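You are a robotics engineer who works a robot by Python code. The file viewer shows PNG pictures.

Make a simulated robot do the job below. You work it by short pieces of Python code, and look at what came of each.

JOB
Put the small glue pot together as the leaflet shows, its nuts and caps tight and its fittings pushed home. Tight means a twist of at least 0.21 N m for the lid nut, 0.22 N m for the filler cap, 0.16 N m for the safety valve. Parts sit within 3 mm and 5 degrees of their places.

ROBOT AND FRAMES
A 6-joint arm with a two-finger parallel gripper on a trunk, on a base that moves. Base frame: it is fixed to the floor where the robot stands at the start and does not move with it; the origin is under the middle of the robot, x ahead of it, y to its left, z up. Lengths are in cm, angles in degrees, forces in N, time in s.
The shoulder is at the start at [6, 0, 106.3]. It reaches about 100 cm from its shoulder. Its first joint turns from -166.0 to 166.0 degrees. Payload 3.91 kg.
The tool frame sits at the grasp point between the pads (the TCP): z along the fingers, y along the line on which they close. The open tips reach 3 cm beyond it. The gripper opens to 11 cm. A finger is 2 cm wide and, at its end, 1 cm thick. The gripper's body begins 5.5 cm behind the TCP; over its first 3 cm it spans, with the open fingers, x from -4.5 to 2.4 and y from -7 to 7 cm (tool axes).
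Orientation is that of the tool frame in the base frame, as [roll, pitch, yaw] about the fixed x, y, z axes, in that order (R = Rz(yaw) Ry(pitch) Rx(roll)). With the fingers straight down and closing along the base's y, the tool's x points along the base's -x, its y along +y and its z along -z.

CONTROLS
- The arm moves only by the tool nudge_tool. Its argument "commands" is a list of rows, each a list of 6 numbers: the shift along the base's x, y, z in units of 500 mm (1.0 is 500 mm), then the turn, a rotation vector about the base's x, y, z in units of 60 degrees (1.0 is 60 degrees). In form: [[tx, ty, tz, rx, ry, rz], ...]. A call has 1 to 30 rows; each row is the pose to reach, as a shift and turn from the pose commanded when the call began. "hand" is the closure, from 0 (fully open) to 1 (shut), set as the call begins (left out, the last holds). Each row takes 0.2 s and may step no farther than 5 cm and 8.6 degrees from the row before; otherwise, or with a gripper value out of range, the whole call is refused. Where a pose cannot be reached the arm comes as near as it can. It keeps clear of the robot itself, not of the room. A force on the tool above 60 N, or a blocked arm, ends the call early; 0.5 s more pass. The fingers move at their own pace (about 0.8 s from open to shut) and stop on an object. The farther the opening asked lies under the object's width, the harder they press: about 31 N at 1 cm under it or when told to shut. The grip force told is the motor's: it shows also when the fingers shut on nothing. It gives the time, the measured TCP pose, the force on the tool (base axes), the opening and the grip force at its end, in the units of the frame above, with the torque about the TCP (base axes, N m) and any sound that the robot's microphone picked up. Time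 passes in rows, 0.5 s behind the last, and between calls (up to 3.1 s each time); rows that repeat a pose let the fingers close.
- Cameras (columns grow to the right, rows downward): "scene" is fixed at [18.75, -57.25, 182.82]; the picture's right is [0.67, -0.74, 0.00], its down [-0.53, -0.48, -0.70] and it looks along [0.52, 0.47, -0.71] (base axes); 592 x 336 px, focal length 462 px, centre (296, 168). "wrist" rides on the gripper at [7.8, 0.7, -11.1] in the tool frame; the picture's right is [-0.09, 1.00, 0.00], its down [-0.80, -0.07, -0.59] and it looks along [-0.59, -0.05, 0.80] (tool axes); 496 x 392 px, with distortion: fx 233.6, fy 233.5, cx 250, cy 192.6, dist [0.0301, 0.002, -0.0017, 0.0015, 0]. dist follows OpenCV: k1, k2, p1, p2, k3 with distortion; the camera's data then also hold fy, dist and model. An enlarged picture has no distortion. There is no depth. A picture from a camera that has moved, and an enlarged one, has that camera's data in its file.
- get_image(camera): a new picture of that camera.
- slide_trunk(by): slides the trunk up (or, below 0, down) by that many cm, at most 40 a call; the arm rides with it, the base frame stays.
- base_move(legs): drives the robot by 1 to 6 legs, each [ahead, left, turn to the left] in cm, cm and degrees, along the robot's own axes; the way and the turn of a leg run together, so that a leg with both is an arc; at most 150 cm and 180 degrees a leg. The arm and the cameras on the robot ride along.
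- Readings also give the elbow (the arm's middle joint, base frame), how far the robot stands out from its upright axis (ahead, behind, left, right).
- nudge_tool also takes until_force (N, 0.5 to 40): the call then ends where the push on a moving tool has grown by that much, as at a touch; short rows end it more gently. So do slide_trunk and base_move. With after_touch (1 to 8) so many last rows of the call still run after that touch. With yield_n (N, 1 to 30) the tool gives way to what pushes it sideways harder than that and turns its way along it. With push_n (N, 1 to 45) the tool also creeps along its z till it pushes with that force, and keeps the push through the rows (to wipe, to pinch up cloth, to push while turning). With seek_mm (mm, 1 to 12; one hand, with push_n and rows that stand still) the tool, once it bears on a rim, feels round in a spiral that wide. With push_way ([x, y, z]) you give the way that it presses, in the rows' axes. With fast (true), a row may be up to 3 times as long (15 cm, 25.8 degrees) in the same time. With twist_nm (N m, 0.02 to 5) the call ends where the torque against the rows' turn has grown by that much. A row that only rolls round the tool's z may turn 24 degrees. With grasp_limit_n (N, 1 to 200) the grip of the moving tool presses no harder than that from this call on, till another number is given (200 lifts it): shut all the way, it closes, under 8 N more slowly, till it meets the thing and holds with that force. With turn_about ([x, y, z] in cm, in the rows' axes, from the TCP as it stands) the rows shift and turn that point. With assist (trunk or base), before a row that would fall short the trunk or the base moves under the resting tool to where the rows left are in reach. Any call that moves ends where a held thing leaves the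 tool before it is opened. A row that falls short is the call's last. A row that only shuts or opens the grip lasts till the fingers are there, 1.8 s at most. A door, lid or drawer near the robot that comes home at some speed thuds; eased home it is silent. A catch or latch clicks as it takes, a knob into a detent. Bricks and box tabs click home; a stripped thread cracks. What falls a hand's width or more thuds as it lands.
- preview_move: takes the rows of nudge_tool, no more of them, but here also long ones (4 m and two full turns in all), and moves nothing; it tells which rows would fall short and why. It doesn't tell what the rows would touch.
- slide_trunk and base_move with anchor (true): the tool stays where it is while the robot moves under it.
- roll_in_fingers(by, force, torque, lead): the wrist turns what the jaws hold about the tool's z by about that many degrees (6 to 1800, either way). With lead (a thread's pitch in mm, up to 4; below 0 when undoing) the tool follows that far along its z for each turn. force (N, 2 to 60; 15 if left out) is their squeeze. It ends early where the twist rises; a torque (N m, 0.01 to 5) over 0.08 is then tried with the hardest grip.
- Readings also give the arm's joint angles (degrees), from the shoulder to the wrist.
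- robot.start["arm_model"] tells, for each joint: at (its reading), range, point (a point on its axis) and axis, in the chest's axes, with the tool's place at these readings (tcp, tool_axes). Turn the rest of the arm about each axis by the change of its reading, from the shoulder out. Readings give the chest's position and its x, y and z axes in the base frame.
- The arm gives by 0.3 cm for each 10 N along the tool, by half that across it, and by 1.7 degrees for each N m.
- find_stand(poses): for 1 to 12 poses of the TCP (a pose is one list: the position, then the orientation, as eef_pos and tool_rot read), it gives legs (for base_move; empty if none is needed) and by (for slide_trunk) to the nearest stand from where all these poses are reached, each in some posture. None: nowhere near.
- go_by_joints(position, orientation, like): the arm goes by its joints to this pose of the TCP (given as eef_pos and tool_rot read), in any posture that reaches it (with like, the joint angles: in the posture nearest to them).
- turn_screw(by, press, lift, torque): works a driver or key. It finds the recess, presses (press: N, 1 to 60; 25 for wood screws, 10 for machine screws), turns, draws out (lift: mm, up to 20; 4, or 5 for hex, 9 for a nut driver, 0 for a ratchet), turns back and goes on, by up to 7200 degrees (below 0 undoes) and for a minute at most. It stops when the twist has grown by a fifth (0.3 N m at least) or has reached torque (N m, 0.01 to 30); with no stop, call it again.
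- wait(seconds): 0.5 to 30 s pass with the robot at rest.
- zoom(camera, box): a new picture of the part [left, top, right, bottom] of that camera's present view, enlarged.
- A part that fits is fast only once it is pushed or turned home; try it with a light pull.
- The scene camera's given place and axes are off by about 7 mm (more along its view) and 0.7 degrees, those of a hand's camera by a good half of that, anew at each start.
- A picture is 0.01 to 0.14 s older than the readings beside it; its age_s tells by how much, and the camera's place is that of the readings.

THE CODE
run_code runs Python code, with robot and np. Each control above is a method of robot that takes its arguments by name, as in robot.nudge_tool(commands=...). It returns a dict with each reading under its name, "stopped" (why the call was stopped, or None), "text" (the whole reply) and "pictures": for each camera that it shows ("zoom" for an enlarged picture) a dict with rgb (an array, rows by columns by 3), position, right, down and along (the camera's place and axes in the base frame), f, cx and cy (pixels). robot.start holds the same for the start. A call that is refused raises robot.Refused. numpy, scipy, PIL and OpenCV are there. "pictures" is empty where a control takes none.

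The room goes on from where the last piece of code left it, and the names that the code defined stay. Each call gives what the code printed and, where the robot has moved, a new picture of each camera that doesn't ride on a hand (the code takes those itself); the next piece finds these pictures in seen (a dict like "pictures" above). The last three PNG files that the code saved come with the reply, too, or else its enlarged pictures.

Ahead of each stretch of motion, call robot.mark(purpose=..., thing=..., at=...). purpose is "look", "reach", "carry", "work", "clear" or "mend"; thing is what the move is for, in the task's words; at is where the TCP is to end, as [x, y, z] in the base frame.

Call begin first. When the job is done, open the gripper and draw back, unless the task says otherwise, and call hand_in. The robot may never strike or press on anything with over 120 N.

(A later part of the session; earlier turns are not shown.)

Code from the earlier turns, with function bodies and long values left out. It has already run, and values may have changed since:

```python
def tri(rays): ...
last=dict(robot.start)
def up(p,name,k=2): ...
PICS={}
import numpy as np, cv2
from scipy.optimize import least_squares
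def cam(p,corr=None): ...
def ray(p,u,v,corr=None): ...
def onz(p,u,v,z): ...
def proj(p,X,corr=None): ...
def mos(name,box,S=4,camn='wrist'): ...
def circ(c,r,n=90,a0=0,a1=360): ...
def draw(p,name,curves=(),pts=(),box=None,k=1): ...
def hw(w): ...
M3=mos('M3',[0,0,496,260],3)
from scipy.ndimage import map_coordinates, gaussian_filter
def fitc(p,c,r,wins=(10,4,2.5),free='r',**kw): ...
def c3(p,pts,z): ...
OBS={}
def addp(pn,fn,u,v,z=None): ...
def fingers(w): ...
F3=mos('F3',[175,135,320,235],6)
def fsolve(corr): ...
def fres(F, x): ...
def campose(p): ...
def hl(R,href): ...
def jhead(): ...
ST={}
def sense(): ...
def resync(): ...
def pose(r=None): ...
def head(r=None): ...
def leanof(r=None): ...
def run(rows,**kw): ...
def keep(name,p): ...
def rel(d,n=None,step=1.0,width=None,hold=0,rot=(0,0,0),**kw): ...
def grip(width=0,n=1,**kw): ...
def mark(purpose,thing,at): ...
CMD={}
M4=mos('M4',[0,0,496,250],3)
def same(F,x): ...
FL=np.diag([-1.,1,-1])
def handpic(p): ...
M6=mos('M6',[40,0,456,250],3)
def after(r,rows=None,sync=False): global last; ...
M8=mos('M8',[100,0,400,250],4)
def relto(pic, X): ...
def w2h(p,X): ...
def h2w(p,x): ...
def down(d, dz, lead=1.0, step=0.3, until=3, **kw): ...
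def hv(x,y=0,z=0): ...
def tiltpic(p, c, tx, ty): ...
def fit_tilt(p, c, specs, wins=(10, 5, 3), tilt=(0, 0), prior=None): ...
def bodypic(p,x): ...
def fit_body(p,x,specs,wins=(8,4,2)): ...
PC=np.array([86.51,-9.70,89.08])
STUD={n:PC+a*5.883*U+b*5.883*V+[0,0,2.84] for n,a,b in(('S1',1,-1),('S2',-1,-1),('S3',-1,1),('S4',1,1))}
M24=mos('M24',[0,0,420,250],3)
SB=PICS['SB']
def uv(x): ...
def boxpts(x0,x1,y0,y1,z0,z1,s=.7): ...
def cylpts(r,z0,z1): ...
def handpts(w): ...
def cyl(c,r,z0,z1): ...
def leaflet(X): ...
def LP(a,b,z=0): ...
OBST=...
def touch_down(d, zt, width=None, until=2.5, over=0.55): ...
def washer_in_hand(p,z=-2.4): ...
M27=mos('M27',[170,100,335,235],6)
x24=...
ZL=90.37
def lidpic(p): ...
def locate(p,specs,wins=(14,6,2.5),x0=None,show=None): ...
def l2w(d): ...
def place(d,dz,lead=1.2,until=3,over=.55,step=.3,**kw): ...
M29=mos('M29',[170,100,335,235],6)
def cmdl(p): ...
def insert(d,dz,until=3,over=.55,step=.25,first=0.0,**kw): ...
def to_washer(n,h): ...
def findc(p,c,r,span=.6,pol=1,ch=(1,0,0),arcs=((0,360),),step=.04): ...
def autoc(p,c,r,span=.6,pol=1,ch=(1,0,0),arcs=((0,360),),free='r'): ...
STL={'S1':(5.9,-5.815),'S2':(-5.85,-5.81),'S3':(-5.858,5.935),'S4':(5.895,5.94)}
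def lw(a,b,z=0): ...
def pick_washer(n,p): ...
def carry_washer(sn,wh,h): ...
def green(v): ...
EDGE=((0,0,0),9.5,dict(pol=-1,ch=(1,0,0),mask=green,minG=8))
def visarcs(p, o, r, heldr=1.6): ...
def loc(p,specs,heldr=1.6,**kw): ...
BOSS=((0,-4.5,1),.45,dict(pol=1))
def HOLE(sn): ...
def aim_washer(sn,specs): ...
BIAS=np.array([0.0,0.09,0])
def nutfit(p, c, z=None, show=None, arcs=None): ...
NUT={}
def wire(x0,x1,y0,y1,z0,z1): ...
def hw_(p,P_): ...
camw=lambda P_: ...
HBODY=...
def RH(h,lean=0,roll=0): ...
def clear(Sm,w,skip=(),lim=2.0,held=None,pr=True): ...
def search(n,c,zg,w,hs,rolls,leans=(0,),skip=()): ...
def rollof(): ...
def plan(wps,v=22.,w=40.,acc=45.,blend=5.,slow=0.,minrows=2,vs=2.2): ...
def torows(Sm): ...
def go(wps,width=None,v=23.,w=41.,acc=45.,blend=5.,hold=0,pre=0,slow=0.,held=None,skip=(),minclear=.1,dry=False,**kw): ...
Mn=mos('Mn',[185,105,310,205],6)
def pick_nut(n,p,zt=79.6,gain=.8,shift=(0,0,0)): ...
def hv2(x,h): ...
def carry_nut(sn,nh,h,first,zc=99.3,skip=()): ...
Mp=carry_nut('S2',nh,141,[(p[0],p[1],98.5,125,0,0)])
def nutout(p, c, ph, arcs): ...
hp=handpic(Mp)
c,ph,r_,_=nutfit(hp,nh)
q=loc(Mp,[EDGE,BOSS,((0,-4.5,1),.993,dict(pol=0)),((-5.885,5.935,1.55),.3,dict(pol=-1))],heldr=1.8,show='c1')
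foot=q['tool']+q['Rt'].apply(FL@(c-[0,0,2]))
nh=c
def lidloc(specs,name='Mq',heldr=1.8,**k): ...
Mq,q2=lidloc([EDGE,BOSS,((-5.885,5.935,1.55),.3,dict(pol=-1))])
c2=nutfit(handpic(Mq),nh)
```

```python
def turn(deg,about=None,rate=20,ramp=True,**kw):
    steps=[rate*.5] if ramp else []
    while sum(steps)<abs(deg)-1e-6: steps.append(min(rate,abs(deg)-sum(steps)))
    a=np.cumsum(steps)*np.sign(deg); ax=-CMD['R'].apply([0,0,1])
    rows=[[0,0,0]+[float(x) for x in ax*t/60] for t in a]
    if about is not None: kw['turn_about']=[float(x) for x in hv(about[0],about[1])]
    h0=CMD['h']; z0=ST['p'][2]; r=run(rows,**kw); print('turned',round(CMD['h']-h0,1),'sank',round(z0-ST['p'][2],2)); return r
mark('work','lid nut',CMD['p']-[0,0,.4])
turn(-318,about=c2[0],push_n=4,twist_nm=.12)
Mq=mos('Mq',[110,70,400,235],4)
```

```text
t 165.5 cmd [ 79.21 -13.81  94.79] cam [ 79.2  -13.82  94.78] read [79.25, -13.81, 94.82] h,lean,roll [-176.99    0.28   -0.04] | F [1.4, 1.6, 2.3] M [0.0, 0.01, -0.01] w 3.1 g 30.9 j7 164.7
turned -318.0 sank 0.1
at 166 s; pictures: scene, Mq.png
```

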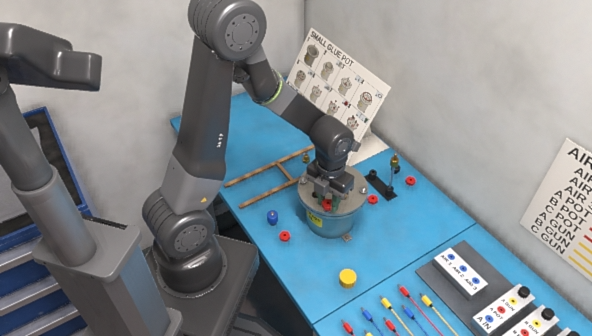

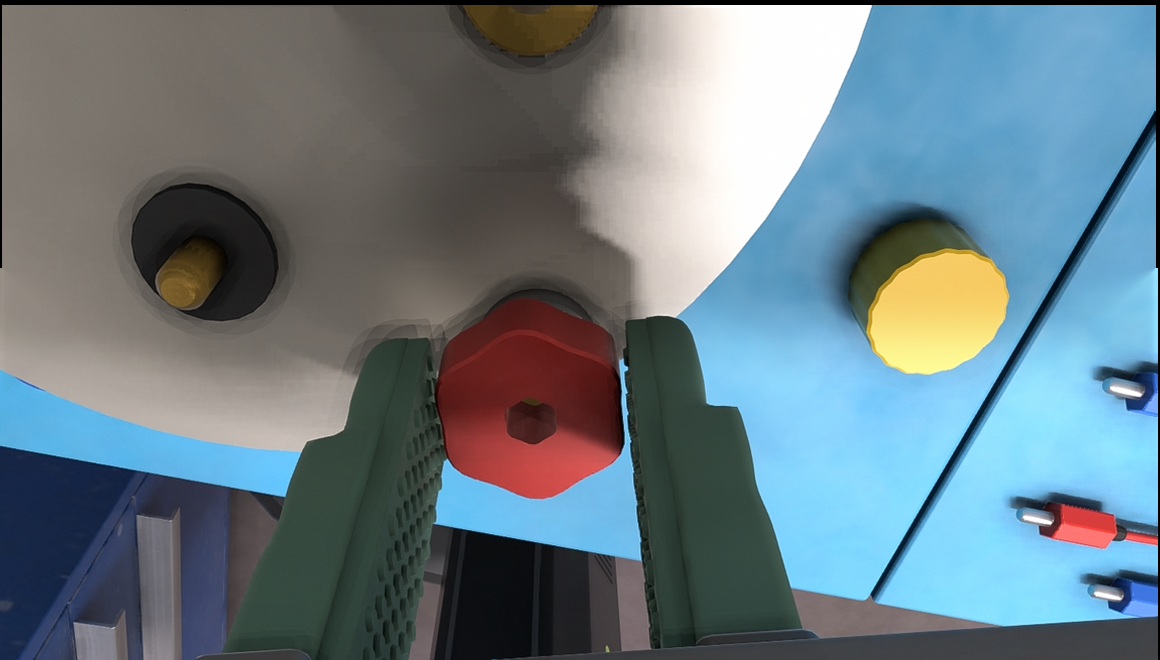

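```python
BLACK=((-5.51,-.05,.1),1.2,dict(pol=1))
print(fitc(lidpic(PICS['M24']),[-5.5,0,.1],1.2,pol=1,arcs=((-60,60),(120,240)),wins=(10,3))[:2],fitc(bodypic(handpic(M24),x24),[-5.5,0,.1],1.2,pol=1,arcs=((-60,200),),wins=(10,3))[:2],fitc(bodypic(handpic(M24),x24),[-5.5,0,1.5],.2,pol=-1,wins=(6,2))[:2])
q3=loc(Mq,[EDGE,BLACK],heldr=1.8,show='c1'); c3_=nutfit(handpic(Mq),nh); print(c3_,'foot',q3['tool']+q3['Rt'].apply(FL@(c3_[0]-[0,0,2])))
SH=mos('SH',[290,175,388,230],6,'scene'); up(SH,'c2.png')
```

```text
(array([-5.6424419 , -0.14858401,  0.1       ]), np.float64(1.2126962682192834)) (array([-5.50406284,  0.01879432,  0.1       ]), np.float64(1.2064665329808224)) (array([-5.51926668, -0.07172827,  1.5       ]), np.float64(0.21733492045307926))
locate [ 0.021  0.092 -0.076] [(26, 0.38), (54, 0.56)]
(array([-0.09485063, -0.00094751, -1.50731731]), np.float64(0.004980793647107853), np.float64(0.40811974918731814), np.float64(0.02065630860242547)) foot [-5.8251974  -5.82544371  0.82486792]
at 166 s; pictures: c1.png, SH.png, c2.png
```

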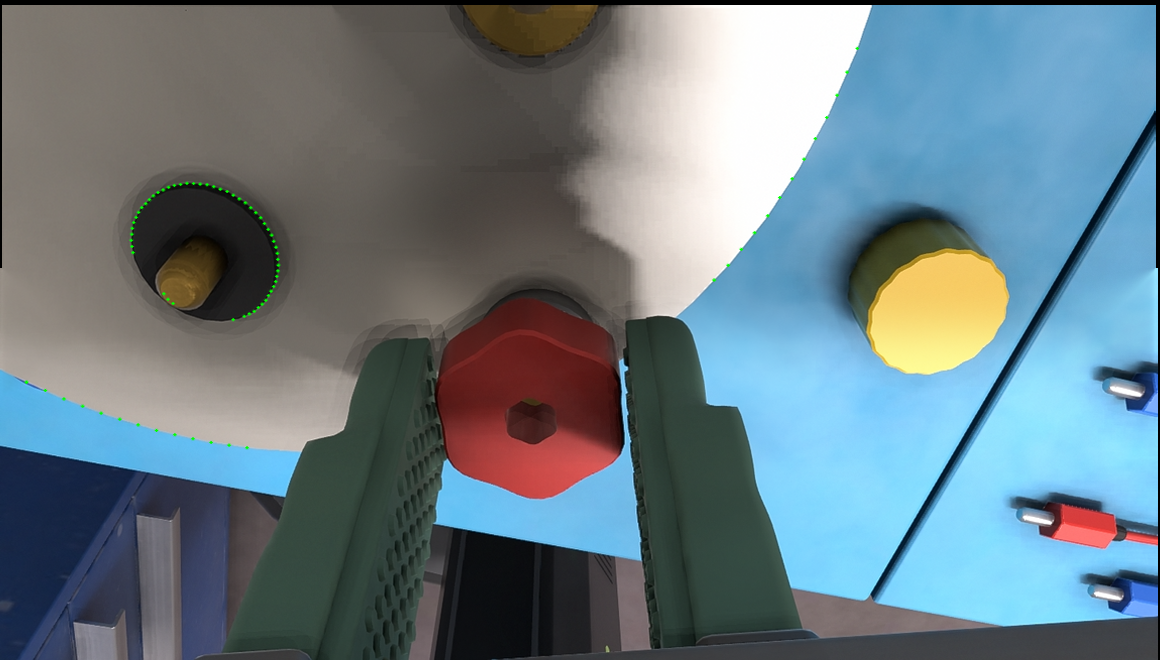

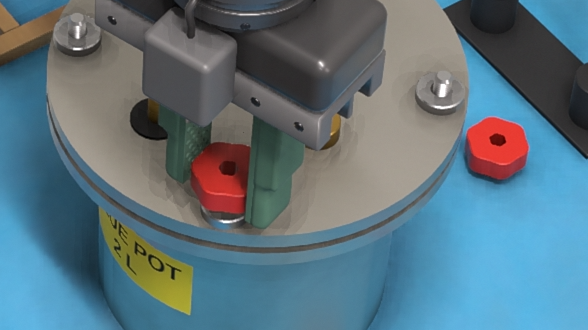

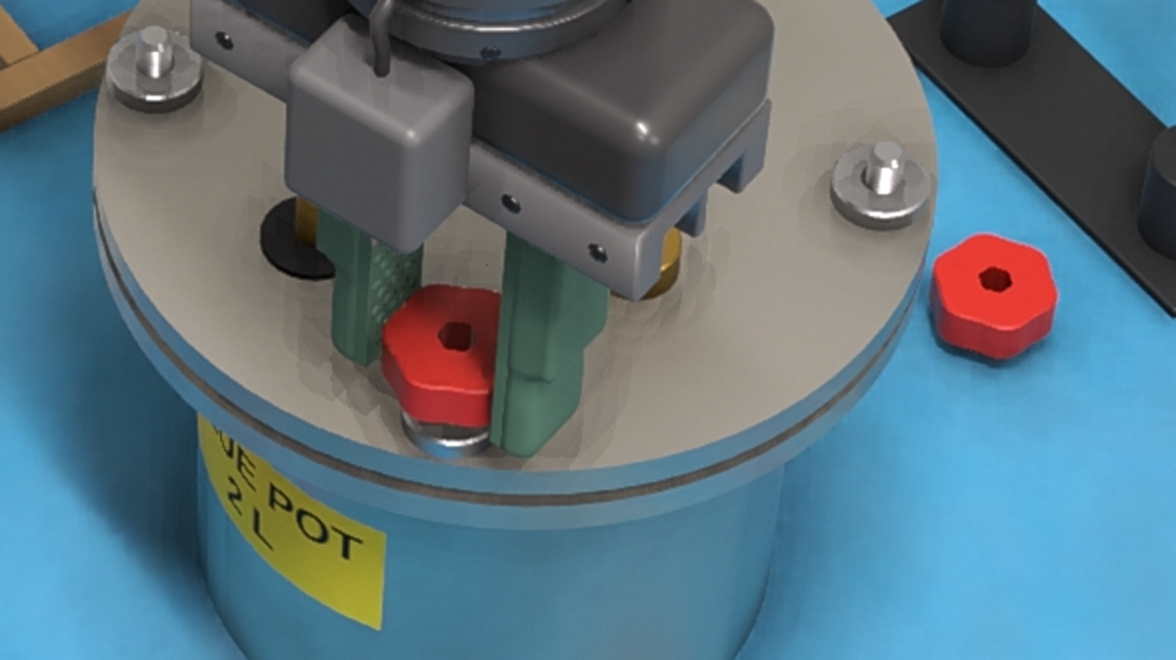

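```python
def turnrows(deg,rate,ramp=True):
    steps=[rate*.5] if ramp else []
    while sum(steps)<abs(deg)-1e-6: steps.append(min(rate,abs(deg)-sum(steps)))
    a=np.cumsum(steps)*np.sign(deg); ax=-CMD['R'].apply([0,0,1])
    return [[0,0,0]+[float(x) for x in ax*t/60] for t in a]
def turn(deg,about=None,rate=20,ramp=True,pre=0,width=None,**kw):
    rows=[[0.]*6]*pre+turnrows(deg,rate,ramp)
    if width is not None: kw['hand']=hw(width)
    if about is not None: kw['turn_about']=[float(x) for x in hv(about[0],about[1])]
    h0=CMD['h']; z0=ST['p'][2]; r=run(rows,**kw); print('turned',round(CMD['h']-h0,1),'sank',round(z0-ST['p'][2],2)); return r
turn(300,rate=23,pre=1,width=4.0)
grip(0)
Mh=mos('Mh',[205,135,288,215],6); c4=nutfit(handpic(Mh),nh); print(c4)
turn(-300,rate=16,push_n=4,twist_nm=.1)
Mq=mos('Mq',[110,70,400,235],4)
```

```text
t 169.4 cmd [ 79.21 -13.81  94.79] cam [ 79.42 -13.8   94.52] read [79.2, -13.73, 94.55] h,lean,roll [122.79   0.09   0.32] | F [0.6, 0.3, 0.5] M [0.0, 0.01, 0.04] w 3.96 g 0.1 j7 -135.0
turned 300.0 sank 0.26
t 170.2 cmd [ 79.21 -13.81  94.79] cam [ 79.42 -13.78  94.57] read [79.08, -13.82, 94.54] h,lean,roll [122.75   0.15   0.34] | F [-0.3, -0.7, -0.3] M [-0.01, 0.01, 0.03] w 3.1 g 31.5 j7 -135.0
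   > mean force: [-0.1, -0.32, -0.06]
(array([-0.07583356, -0.00069799, -1.50731731]), np.float64(59.05469549546366), np.float64(0.4060141551828378), np.float64(0.018906769435629016))
t 174.6 cmd [ 79.18 -13.74  94.51] cam [ 79.19 -13.76  94.52] read [79.15, -13.7, 94.49] h,lean,roll [-177.16    0.17   -0.08] | F [0.5, -0.2, 4.1] M [-0.01, -0.02, 0.04] w 3.1 g 31.2 j7 164.4
turned -300.2 sank 0.04
at 175 s; pictures: scene, Mh.png, Mq.png
```

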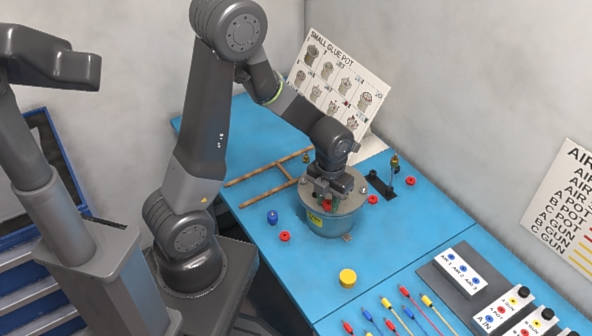

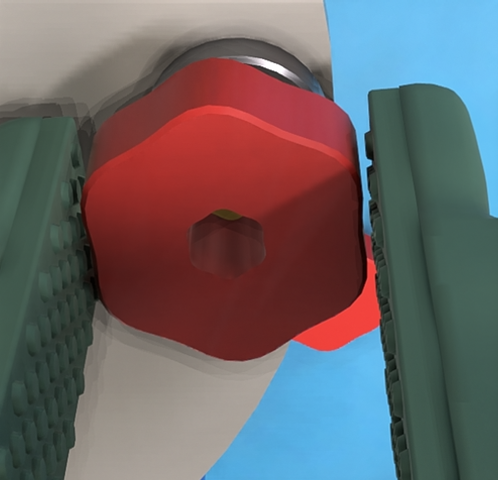

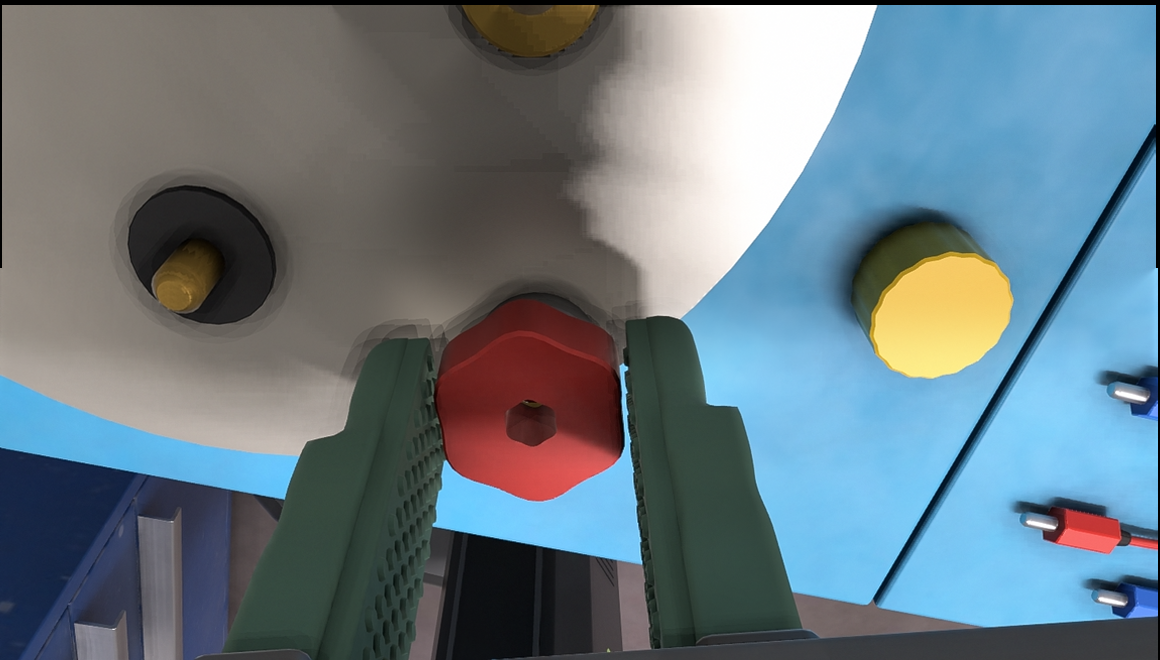

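```python
q3=loc(Mq,[EDGE,BLACK],heldr=1.8); c3_=nutfit(handpic(Mq),nh); print(c3_,'foot',q3['tool']+q3['Rt'].apply(FL@(c3_[0]-[0,0,2])))
print(last['text'])
```

```text
locate [-0.025  0.057 -0.034] [(26, 0.47), (56, 0.56)]
(array([-0.06190389, -0.01093673, -1.50731731]), np.float64(59.7229849367044), np.float64(0.41083137228163286), np.float64(0.022071757396356157)) foot [-5.92155308 -5.80743277  0.61222683]
time: 174.6
eef_pos: [79.15, -13.7, 94.49]
tool_rot: [-179.9, 0.1, 2.8]
ft_force: [0.5, -0.2, 4.1]
moment: [-0.01, -0.02, 0.04]
gripper_width: 3.1
grasp_force: 31.2
joint angles: [37.4, 29.8, 0.0, 111.1, 0.1, 39.1, 164.4]
elbow: [62.05, -3.4, 146.24]
joints allow a turn about the tool's z of: [0.0, -330.0]
trunk travel left (down, up): [-47.8, 6.2]
robot x, y, heading: [39.87, -2.16, 25.0]
stands out: [40.5, 28.0, 28.0, 33.1]
chest position: [40.27, -2.21, 106.2]
chest axes: [[0.9075, 0.42, -0.0003], [-0.42, 0.9075, 0.0007], [0.0005, -0.0005, 1.0]]
at 175 s; pictures: none, as the robot has not moved
```

```python
turn(180,rate=23,pre=1,width=4.0)
turn(-180,rate=7,pre=1,width=0,push_n=4,twist_nm=.28)
Mh=mos('Mh',[205,135,288,215],6); print(nutfit(handpic(Mh),nh))
```

```text
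t 177.8 cmd [ 79.18 -13.74  94.51] cam [ 79.37 -13.85  94.43] read [79.18, -13.62, 94.24] h,lean,roll [ 2.89 -0.21  0.11] | F [0.9, 0.6, 0.4] M [0.0, -0.01, 0.0] w 3.98 g 0.0 j7 -15.3
turned 180.0 sank 0.09
t 184.5 cmd [ 79.31 -13.69  94.31] cam [ 79.35 -13.7   94.35] read [79.2, -13.65, 94.23] h,lean,roll [-177.31   -0.14   -0.03] | F [-0.3, -1.7, 3.9] M [-0.04, 0.01, 0.03] w 3.11 g 30.7 j7 164.8
turned -180.1 sank 0.08
(array([ 0.07391074, -0.02352801, -1.50731731]), np.float64(0.175480128616358), np.float64(0.41794388767500695), np.float64(0.02181667886445753))
at 185 s; pictures: scene, Mh.png
```

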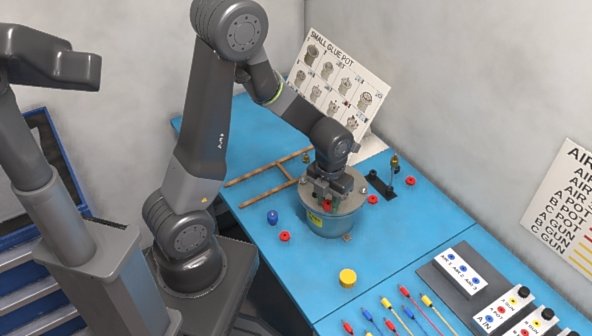

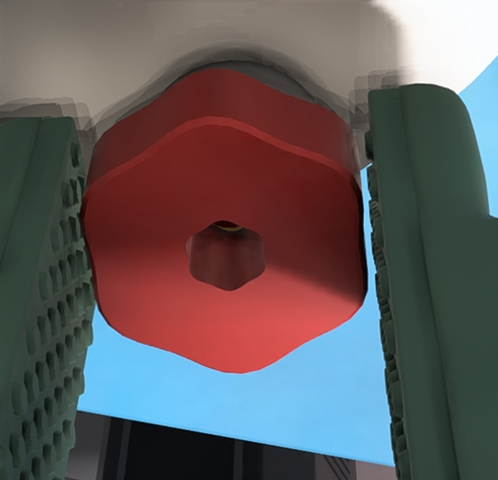

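```python
def ztop_scene(p,xy,z0,px=None):
    c,_,_,_=nutfit(p,np.r_[xy[:2],z0]) if px is None else nutfit(p,onz(p,*px,z0))
    o,_=cam(p); d=c-o; d/=np.linalg.norm(d); x,e=tri([(o,d),(np.r_[xy[:2],0],np.array([0,0,1.]))]); return x[2],e
SH2=mos('SH2',[290,175,388,230],6,'scene')
print('after 318',ztop_scene(SH,STUD['S2'],93.2,(227.5,168)),'now',ztop_scene(SH2,STUD['S2'],93.0))
print('stud tops',[tri([ray(SH2,*px),(np.r_[STUD[k][:2],0],np.array([0,0,1.]))]) for k,px in(('S1',(443.5,76.5)),('S3',(76.5,18.5)))])
Mq=mos('Mq',[110,70,400,235],4); q3=loc(Mq,[EDGE,BLACK],heldr=1.8); print(q3['tool'])
print('top by wrist',tri([ray(q3,*proj(handpic(Mq),nutfit(handpic(Mq),[.07,0,-1.5])[0])),(np.array([*STL['S2'],0]),np.array([0,0,1.]))]))
up(SH2,'c2.png')
```

```text
after 318 (np.float64(93.15095333270676), [0.01, 0.01]) now (np.float64(92.98195587762488), [0.01, 0.01])
stud tops [(array([ 90.57624955, -16.96078112,  91.80947957]), [0.0, 0.0]), (array([82.45919177, -2.45767175, 91.80294763]), [0.02, 0.02])]
locate [-0.127 -0.036 -0.063] [(26, 0.35), (57, 0.58)]
[-5.92918995 -5.82921932  3.91799097]
top by wrist (array([-5.88124049, -5.81738743,  2.59927538]), [0.01, 0.01])
at 185 s; pictures: SH2.png, Mq.png, c2.png
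```

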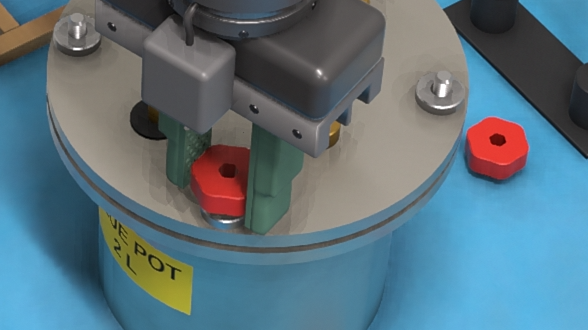

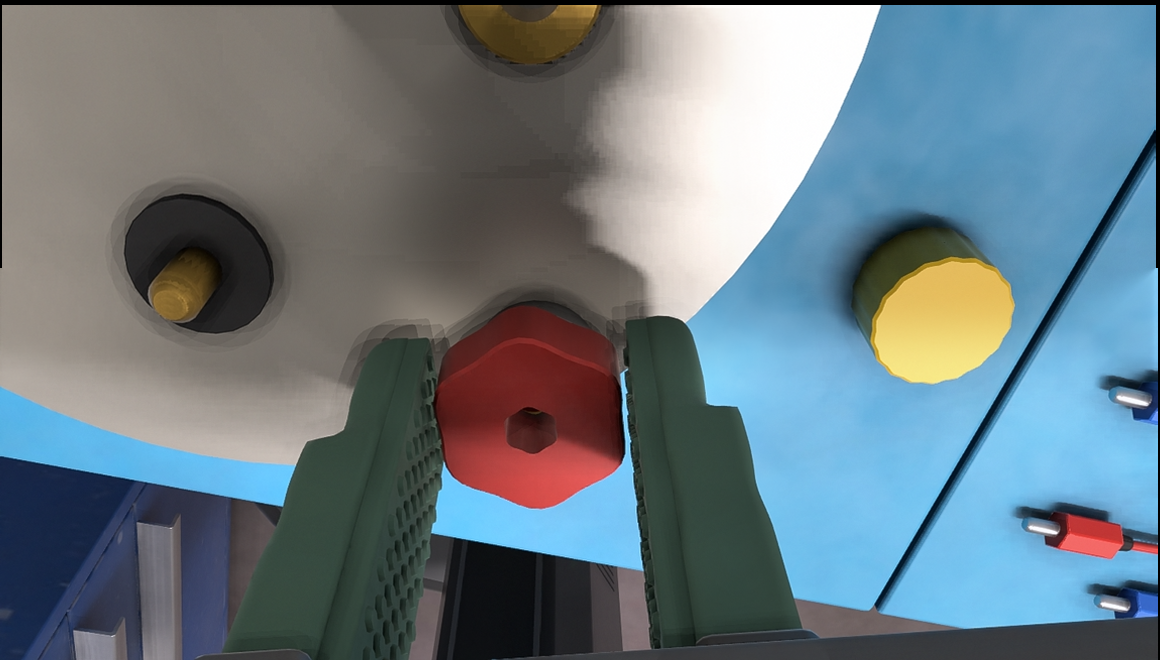

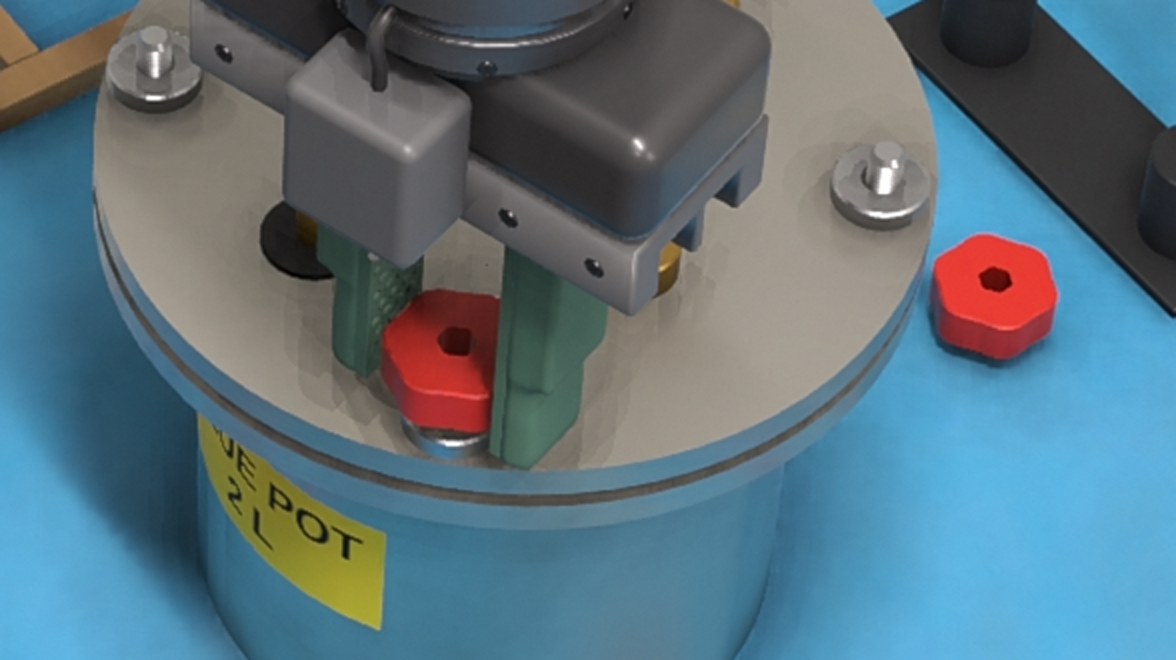

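```python
turn(330,rate=23,pre=1,width=4.0)
turn(-334,rate=14,pre=1,width=0,push_n=3,twist_nm=.12)
Mh=mos('Mh',[205,135,288,215],6); print(nutfit(handpic(Mh),nh))
SH2=mos('SH2',[290,175,388,230],6,'scene')
```

```text
t 189.0 cmd [ 79.31 -13.69  94.31] cam [ 79.06 -13.72  94.27] read [79.11, -13.78, 94.14] h,lean,roll [152.98   0.35   0.09] | F [-0.9, -0.6, 0.1] M [0.01, 0.04, -0.02] w 4.0 g 0.0 j7 -165.6
turned 330.0 sank 0.08
t 195.3 cmd [ 79.19 -13.77  94.09] cam [ 79.19 -13.73  94.05] read [79.2, -13.85, 94.21] h,lean,roll [-136.01    0.13    0.2 ] | F [0.9, -0.7, 2.4] M [-0.04, 0.01, -0.11] w 3.08 g 31.4 j7 123.7
   > stopped in row 23: the torque grew by the amount asked; the commanded pose is now the measured one
turned -288.7 sank 0.22
(array([ 0.06927309, -0.03649599, -1.50731731]), np.float64(29.671376367718356), np.float64(0.423095409327749), np.float64(0.0206090936420103))
at 195 s; pictures: scene, Mh.png, SH2.png
```

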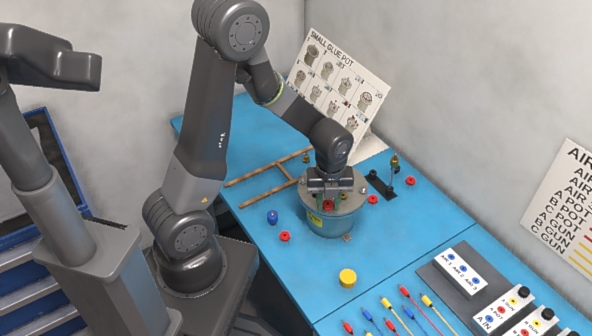

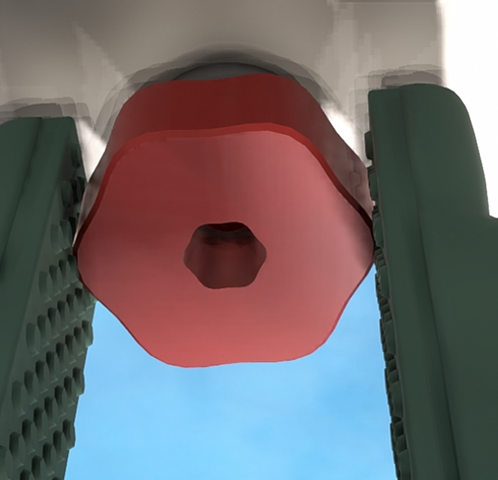

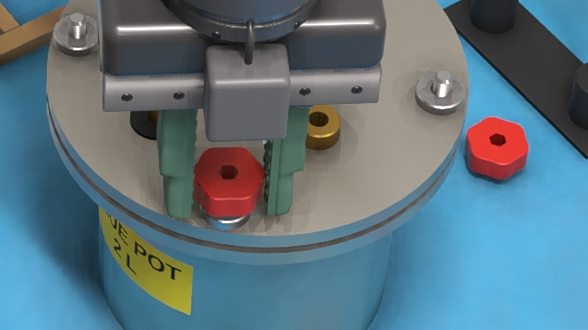

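```python
turn(-24,rate=2,twist_nm=.38,ramp=False)
Mh=mos('Mh',[205,135,288,215],6); print(nutfit(handpic(Mh),nh))
```

```text
t 200.8 cmd [ 79.19 -13.77  94.09] cam [ 79.27 -13.72  94.04] read [79.25, -13.8, 94.2] h,lean,roll [-159.02    0.4    -0.02] | F [1.1, -1.2, 0.4] M [-0.03, 0.01, 0.22] w 3.07 g 31.0 j7 146.8
turned -24.0 sank 0.0
(array([ 0.14008239, -0.03609327, -1.50731731]), np.float64(34.524931114630505), np.float64(0.4226960672607449), np.float64(0.020622845012445087))
at 201 s; pictures: scene, Mh.png
```

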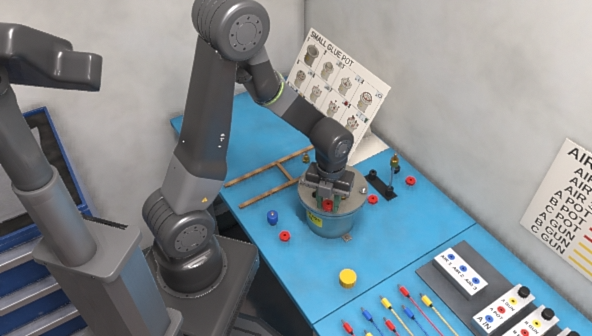

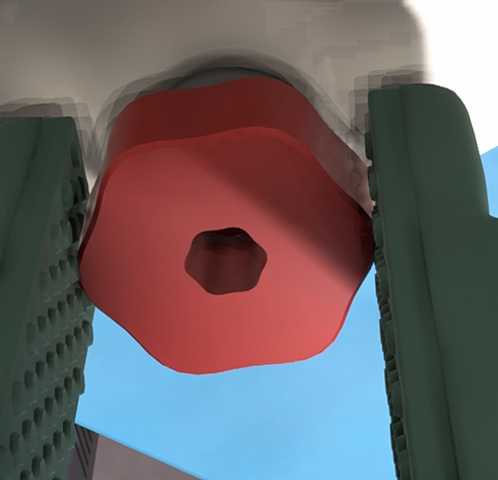

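```python
turn(-20,rate=2.5,twist_nm=.12,ramp=False)
Mh=mos('Mh',[205,135,288,215],6); print(nutfit(handpic(Mh),nh))
```

```text
t 203.2 cmd [ 79.21 -13.78  94.12] cam [ 79.21 -13.77  94.08] read [79.2, -13.8, 94.21] h,lean,roll [-175.24    0.12   -0.02] | F [0.5, 0.2, 0.5] M [0.01, -0.02, -0.02] w 3.01 g 31.0 j7 162.8
   > stopped in row 8: the torque grew by the amount asked; the commanded pose is now the measured one
turned -15.2 sank -0.03
(array([ 0.09810622, -0.03728194, -1.50731731]), np.float64(44.20153939219285), np.float64(0.42180709932436516), np.float64(0.021079866285911086))
at 203 s; pictures: scene, Mh.png
```

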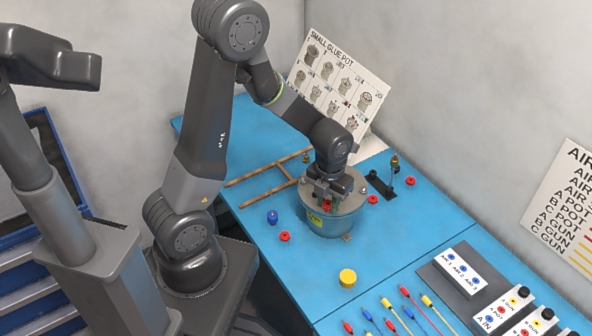

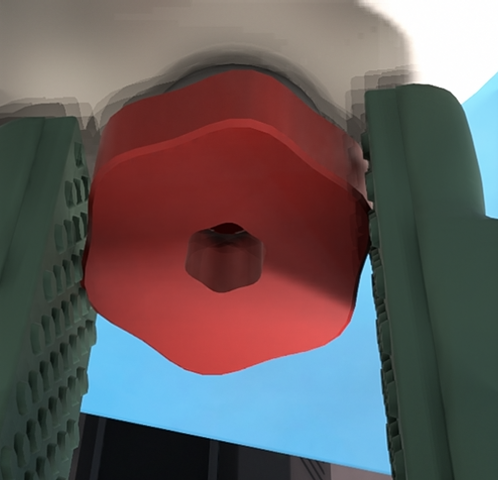

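```python
turn(-9,rate=3,twist_nm=.3,ramp=False)
Mh=mos('Mh',[205,135,288,215],6); print(nutfit(handpic(Mh),nh))
```

```text
t 204.1 cmd [ 79.25 -13.77  94.06] cam [ 79.27 -13.76  94.  ] read [79.21, -13.8, 94.21] h,lean,roll [-176.46    0.07    0.01] | F [0.3, -3.0, 0.9] M [0.24, 0.11, -0.17] w 3.01 g 31.4 j7 164.0
   > stopped in row 2: the torque grew by the amount asked; the commanded pose is now the measured one
turned -1.2 sank 0.08
(array([ 0.10794358, -0.0364385 , -1.50731731]), np.float64(44.66189833816602), np.float64(0.42131887954330266), np.float64(0.021682021615238366))
at 204 s; pictures: scene, Mh.png
```

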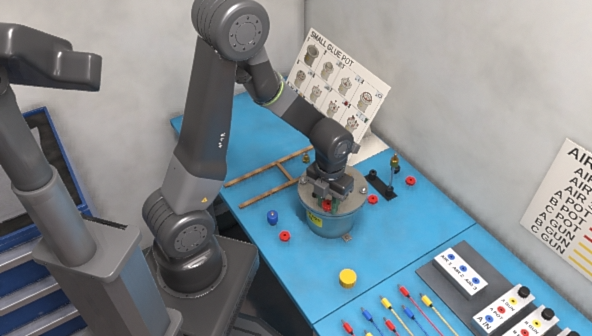

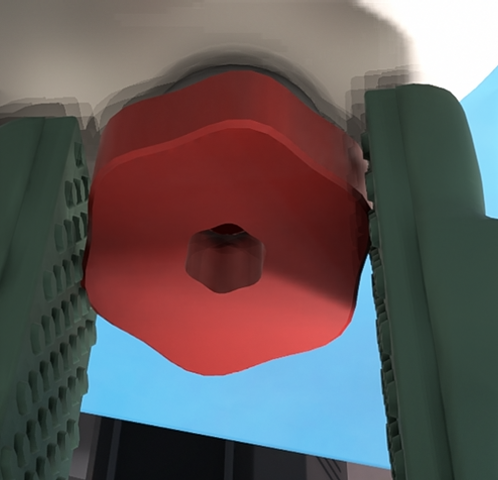

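```python
OBST['nS2']=cyl(STUD['S2'],1.6,91,93.0)
c=NUT['nutC']['c']; out=[]
for h in range(115,156,5):
    for sx in(0,-.2,-.4):
        for sy in(-.4,-.2,0,.2,.4):
            g=np.r_[c[:2],0]+hv2((sx,sy),h)
            b=clear([np.r_[g[:2],z,h,0,0] for z in(79.8,81,82.5,84,86)],4.2,skip=[k for k in OBST if k not in('lid','tube','pot','S1','S4','wS1','wS4')],lim=3,pr=False)
            m=sorted([(v[0],k[0]+'-'+k[1]) for k,v in b.items()]); out.append((m[0][0],h,sx,sy,m[:3]))
out.sort(key=lambda x:-x[0])
for o in out[:8]: print(o)
```

```text
(0.63, 145, -0.4, 0.4, [(0.63, 'body-lid'), (0.68, 'wrist-tube'), (0.97, 'cam-tube')])
(0.61, 130, -0.2, -0.2, [(0.61, 'body-lid'), (0.63, 'wrist-tube'), (1.13, 'body-tube')])
(0.61, 130, -0.4, 0, [(0.61, 'wrist-tube'), (0.7, 'body-lid'), (0.94, 'body-tube')])
(0.61, 130, -0.4, 0.2, [(0.61, 'body-lid'), (0.72, 'wrist-tube'), (0.94, 'body-tube')])
(0.6, 125, -0.4, 0, [(0.6, 'wrist-tube'), (0.61, 'body-lid'), (0.62, 'body-tube')])
(0.6, 135, -0.4, 0.2, [(0.6, 'body-lid'), (0.66, 'wrist-tube'), (1.22, 'body-tube')])
(0.6, 140, -0.4, 0.2, [(0.6, 'body-lid'), (0.67, 'wrist-tube'), (1.25, 'cam-tube')])
(0.6, 145, -0.4, 0.2, [(0.6, 'wrist-tube'), (0.66, 'body-lid'), (0.77, 'cam-tube')])
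at 204 s; pictures: none, as the robot has not moved
```

```python
h=135; g=np.r_[c[:2],0]+hv2((-.25,0),h)-BIAS; p=CMD['p'].copy()
mark('reach','lid nut',[g[0],g[1],79.8])
go([(p[0],p[1],100.5,CMD['h']+25),(g[0],g[1],100.5,h-35),(g[0],g[1],93,h),(g[0],g[1],87.5,h)],width=4.2,pre=1,w=95,blend=[3,4,2],slow=.8,skip=('wS2','nS2'))
Mn=mos('Mn',[60,0,440,235],3)
SH2=mos('SH2',[320,140,418,230],6,'scene')
```

```text
fast rows 1.0 22
clear {('fing', 'lid'): (0.98, [79.3, -13.8, 94.4])}
t 209.6 cmd [100.13 -15.4   87.5 ] cam [100.22 -15.31  87.53] read [100.13, -15.35, 87.47] h,lean,roll [135.31   0.01   0.18] | F [-1.2, 0.0, -0.8] M [-0.02, 0.01, -0.05] w 4.23 g 0.0 j7 -144.6
at 210 s; pictures: scene, Mn.png, SH2.png
```

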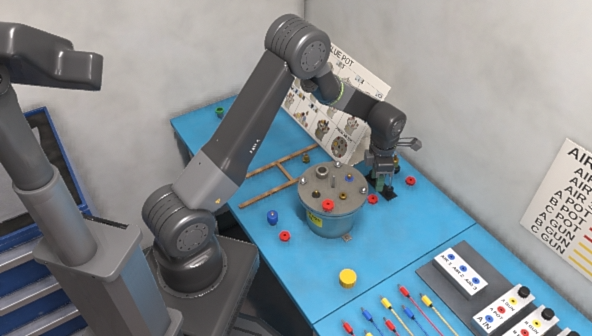

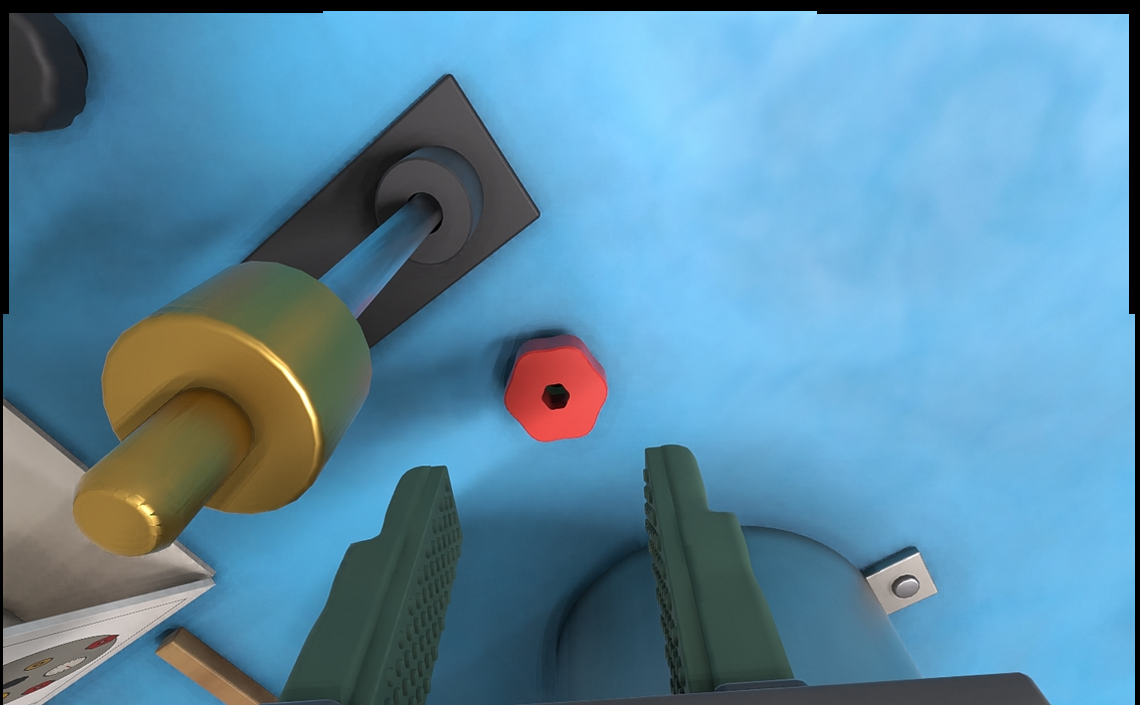

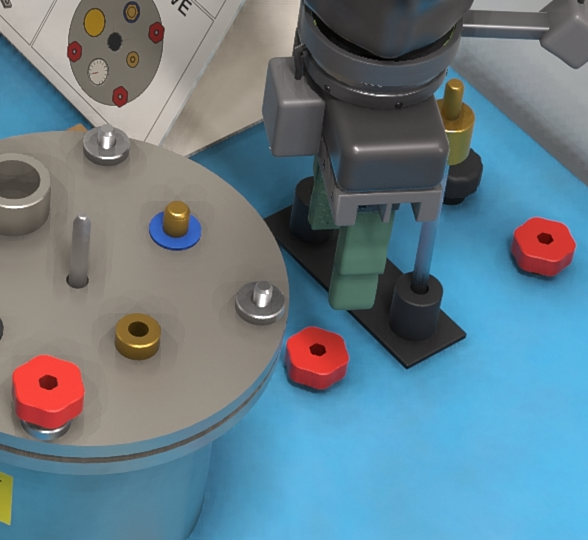

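```python
cn_=nutfit(Mn,np.r_[c[:2],78.03]); print(cn_,w2h(Mn,cn_[0]))
addp('Mn','tubeT',118,520); x,e=tri([ray(Mn,118,520),ray(M8,525.5,89),ray(SB,845,174)]); del OBS[('Mn','tubeT')]; print('tube top',x,e,w2h(Mn,x))
cc,rr=c3(Mn,[(102,385),(200,312),(325,440),(250,513)],91.6); print('collar',cc,rr)
for z in(91.4,91.6,91.8): print(z,c3(Mn,[(102,385),(200,312),(325,440),(250,513)],z))
print('holder',onz(Mn,424,212,79.33))
draw(SH2,'c1',curves=[hw_(SH2,wire(-2.3,2.3,-5.55,5.55,5.5,10)),hw_(SH2,wire(2.3,4.5,-1.4,1.4,7.3,10.1)),circ(np.r_[PC[:2],ZL],9.5,120)],box=[220,0,588,330],k=3)
```

```text
(array([ 99.99817452, -15.06714232,  78.03      ]), np.float64(48.27589242654557), np.float64(0.40938525152378263), np.float64(0.018154471725819528)) [ 0.32835696 -0.04467879 -9.49903064]
tube top [105.83429363 -16.68831001  93.13115531] [0.1, 0.08, 0.05] [-4.95822793 -2.94987091  5.61206599]
collar [105.84340432 -17.03710648  91.6       ] 1.1099851863242725
91.4 (array([105.86916157, -16.89970905,  91.4       ]), 1.1425657203834672)
91.6 (array([105.84340432, -17.03710648,  91.6       ]), 1.1099851863242725)
91.8 (array([105.81764707, -17.17450391,  91.8       ]), 1.0774046522666572)
holder [105.75159008 -17.10194051  79.33      ]
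at 210 s; pictures: c1.png
```

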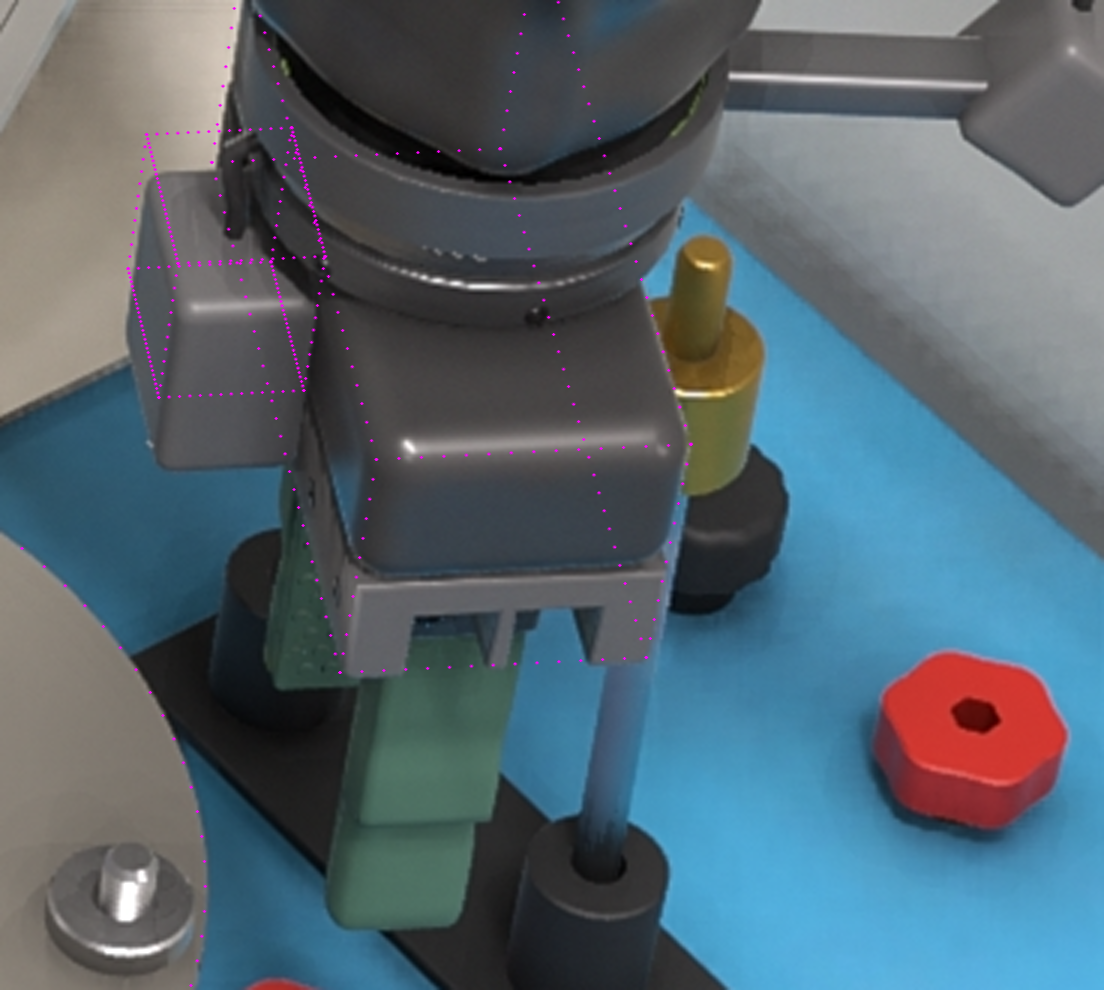

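```python
HBODY['body']=np.r_[boxpts(-2.4,2.4,-5.6,5.6,5.5,10.1,.6),boxpts(2.3,4.5,-1.7,1.7,5.8,9.8)]
d=hv(.05,-.04); dz=CMD['p'][2]-79.75
r=rel([d[0],d[1],-dz],step=.5,until_force=3)
if not r['stopped']:
    grip(0); Mh=mos('Mh',[205,135,288,215],6)
    o=nutfit(handpic(Mh),[.28,0,78.03-Mh['tcp'][2]]); print(o); nh=o[0]
```

```text
t 213.4 cmd [100.12 -15.33  79.75] cam [100.08 -15.27  79.79] read [100.01, -15.24, 79.68] h,lean,roll [135.3   -0.06   0.22] | F [0.0, 0.0, -0.4] M [-0.01, -0.01, -0.02] w 4.23 g 0.1 j7 -144.5
t 214.5 cmd [100.12 -15.33  79.75] cam [100.18 -15.4   79.79] read [100.03, -15.23, 79.68] h,lean,roll [135.27   0.1    0.3 ] | F [0.1, 0.4, 0.7] M [0.01, 0.04, 0.03] w 3.08 g 30.5 j7 -144.6
   > mean force: [0.05, 0.39, -0.28]
(array([ 0.19540912, -0.01460037, -1.76044914]), np.float64(32.61557915366798), np.float64(0.41261444350486426), np.float64(0.02088301424383253))
at 215 s; pictures: scene, Mh.png
```

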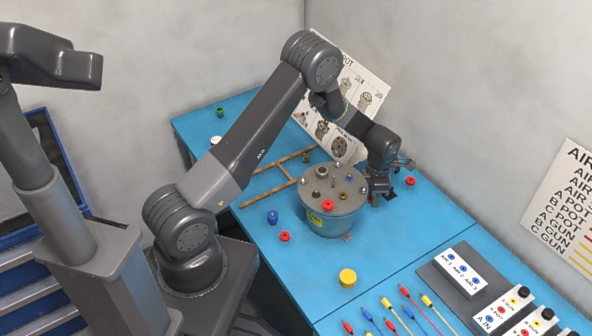

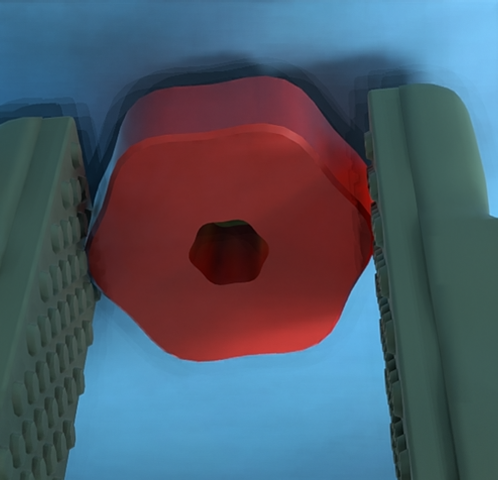

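```python
OBST.pop('nutC'); p=CMD['p'].copy()
def carry_nut(sn,nh,h,first,zc=99.3,skip=(),v=23,w=55,blend=2.5):
    tg=lw(*STL[sn])-hv2(nh,h)-BIAS; zt=ZL+1.55+.3+(2.0-nh[2])
    mark('carry','lid nut',[tg[0],tg[1],zt-.8])
    go(first+[(tg[0],tg[1],zc,h,0,0),(tg[0],tg[1],zt,h,0,0)],blend=blend,slow=1.5,v=v,w=w,held=np.r_[circ([nh[0],0,nh[2]-2],1.1,12),circ([nh[0],0,nh[2]-1.4],1.6,12)],skip=skip)
    return mos('Mp',[110,70,400,235],4)
BIAS=np.array([0.0,0.11,0])
Mp=carry_nut('S4',nh,165,[(p[0],p[1],92,135,0,0),(p[0],p[1],99,138,0,0)],v=12,blend=[1,2.5,2])
```

```text
clear {('body', 'lid'): (0.42, [100.1, -15.3, 80.0]), ('body', 'tube'): (1.36, [100.1, -15.3, 80.0]), ('wrist', 'lid'): (1.34, [100.1, -15.3, 80.0]), ('wrist', 'tube'): (0.69, [100.1, -15.3, 81.4]), ('held', 'S4'): (0.69, [94.0, -5.8, 96.0]), ('held', 'wS4'): (1.22, [94.0, -5.8, 96.0])}
t 218.6 cmd [93.98 -5.76 95.98] cam [94.   -5.8  95.85] read [93.88, -5.68, 95.96] h,lean,roll [165.62   0.2    0.04] | F [0.1, 0.0, 0.8] M [0.0, 0.01, -0.01] w 3.08 g 31.3 j7 -165.2
at 219 s; pictures: scene, Mp.png
```

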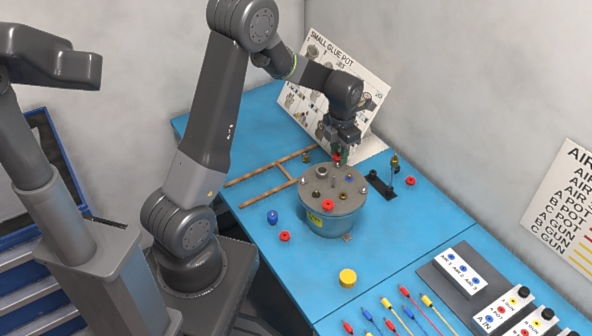

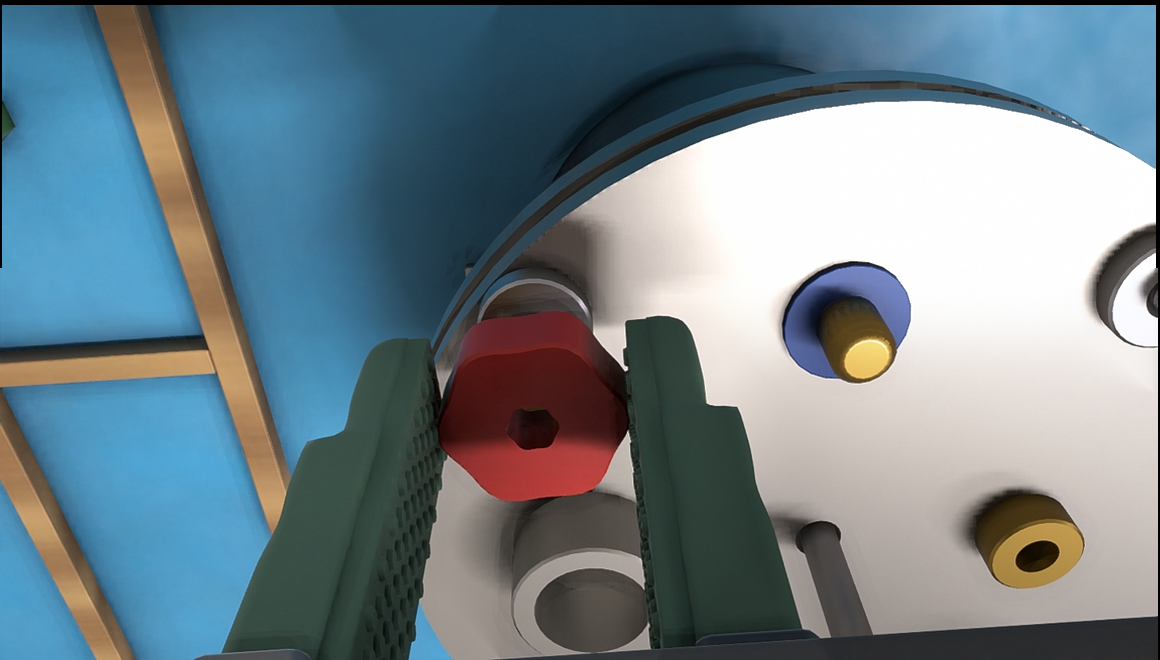

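```python
def shrink(d):
    d=np.array(d[:2],float); m=np.linalg.norm(d); return d*max(.45,(m-.06)/m) if m>1e-6 else d
BLUE=((5.52,-.005,.1),1.2,dict(pol=1,ch=(1,0,-1)))
def aim_nut(sn,specs):
    q=loc(Mp,specs,heldr=1.8,show='c1'); hp=handpic(Mp); c,ph,r_,_=nutfit(hp,nh)
    foot=q['tool']+q['Rt'].apply(FL@(c-[0,0,2])); print('nut',c.round(3),round(r_,3),nutout(hp,c,ph,[(-50,50)]).round(3),'foot',foot.round(3),STL[sn],(q['tool']-cmdl(Mp)).round(3))
    return c,foot
nh,foot=aim_nut('S4',[EDGE,BLUE,BOSS])
d=np.array(STL['S4'])-foot[:2]
if np.linalg.norm(d)<.3:
    g=insert(l2w(shrink(d)),foot[2]-1.0,first=.08,until=9,step=.15,over=.45)
    Mq,q2=lidloc([EDGE,BLUE,BOSS]); c2=nutfit(handpic(Mq),nh); print('foot',q2['tool']+q2['Rt'].apply(FL@(c2[0]-[0,0,2])))
```

```text
locate [-0.049  0.12   0.087] [(34, 0.17), (38, 1.32), (49, 0.04)]
nut [ 0.197 -0.011 -1.76 ] 0.409 [1.471 0.077] foot [5.891 5.906 1.804] (5.895, 5.94) [-0.02   0.081 -0.047]
t 220.7 cmd [93.99 -5.74 94.77] cam [94.   -5.61 95.05] read [93.9, -5.75, 95.03] h,lean,roll [165.49   0.15  -0.22] | F [-1.1, 2.3, 7.8] M [0.14, 0.05, -0.02] w 3.08 g 30.4 j7 -165.5
went down 1.21 of 0.8
locate [ 0.014 -0.081 -0.182] [(29, 0.41), (59, 0.89)]
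tool in lid frame [6.109 5.889 4.502] minus cmd [-0.013  0.051  0.105]
foot [5.90953412 5.90647092 0.74177491]
at 221 s; pictures: scene, c1.png, Mq.png
```

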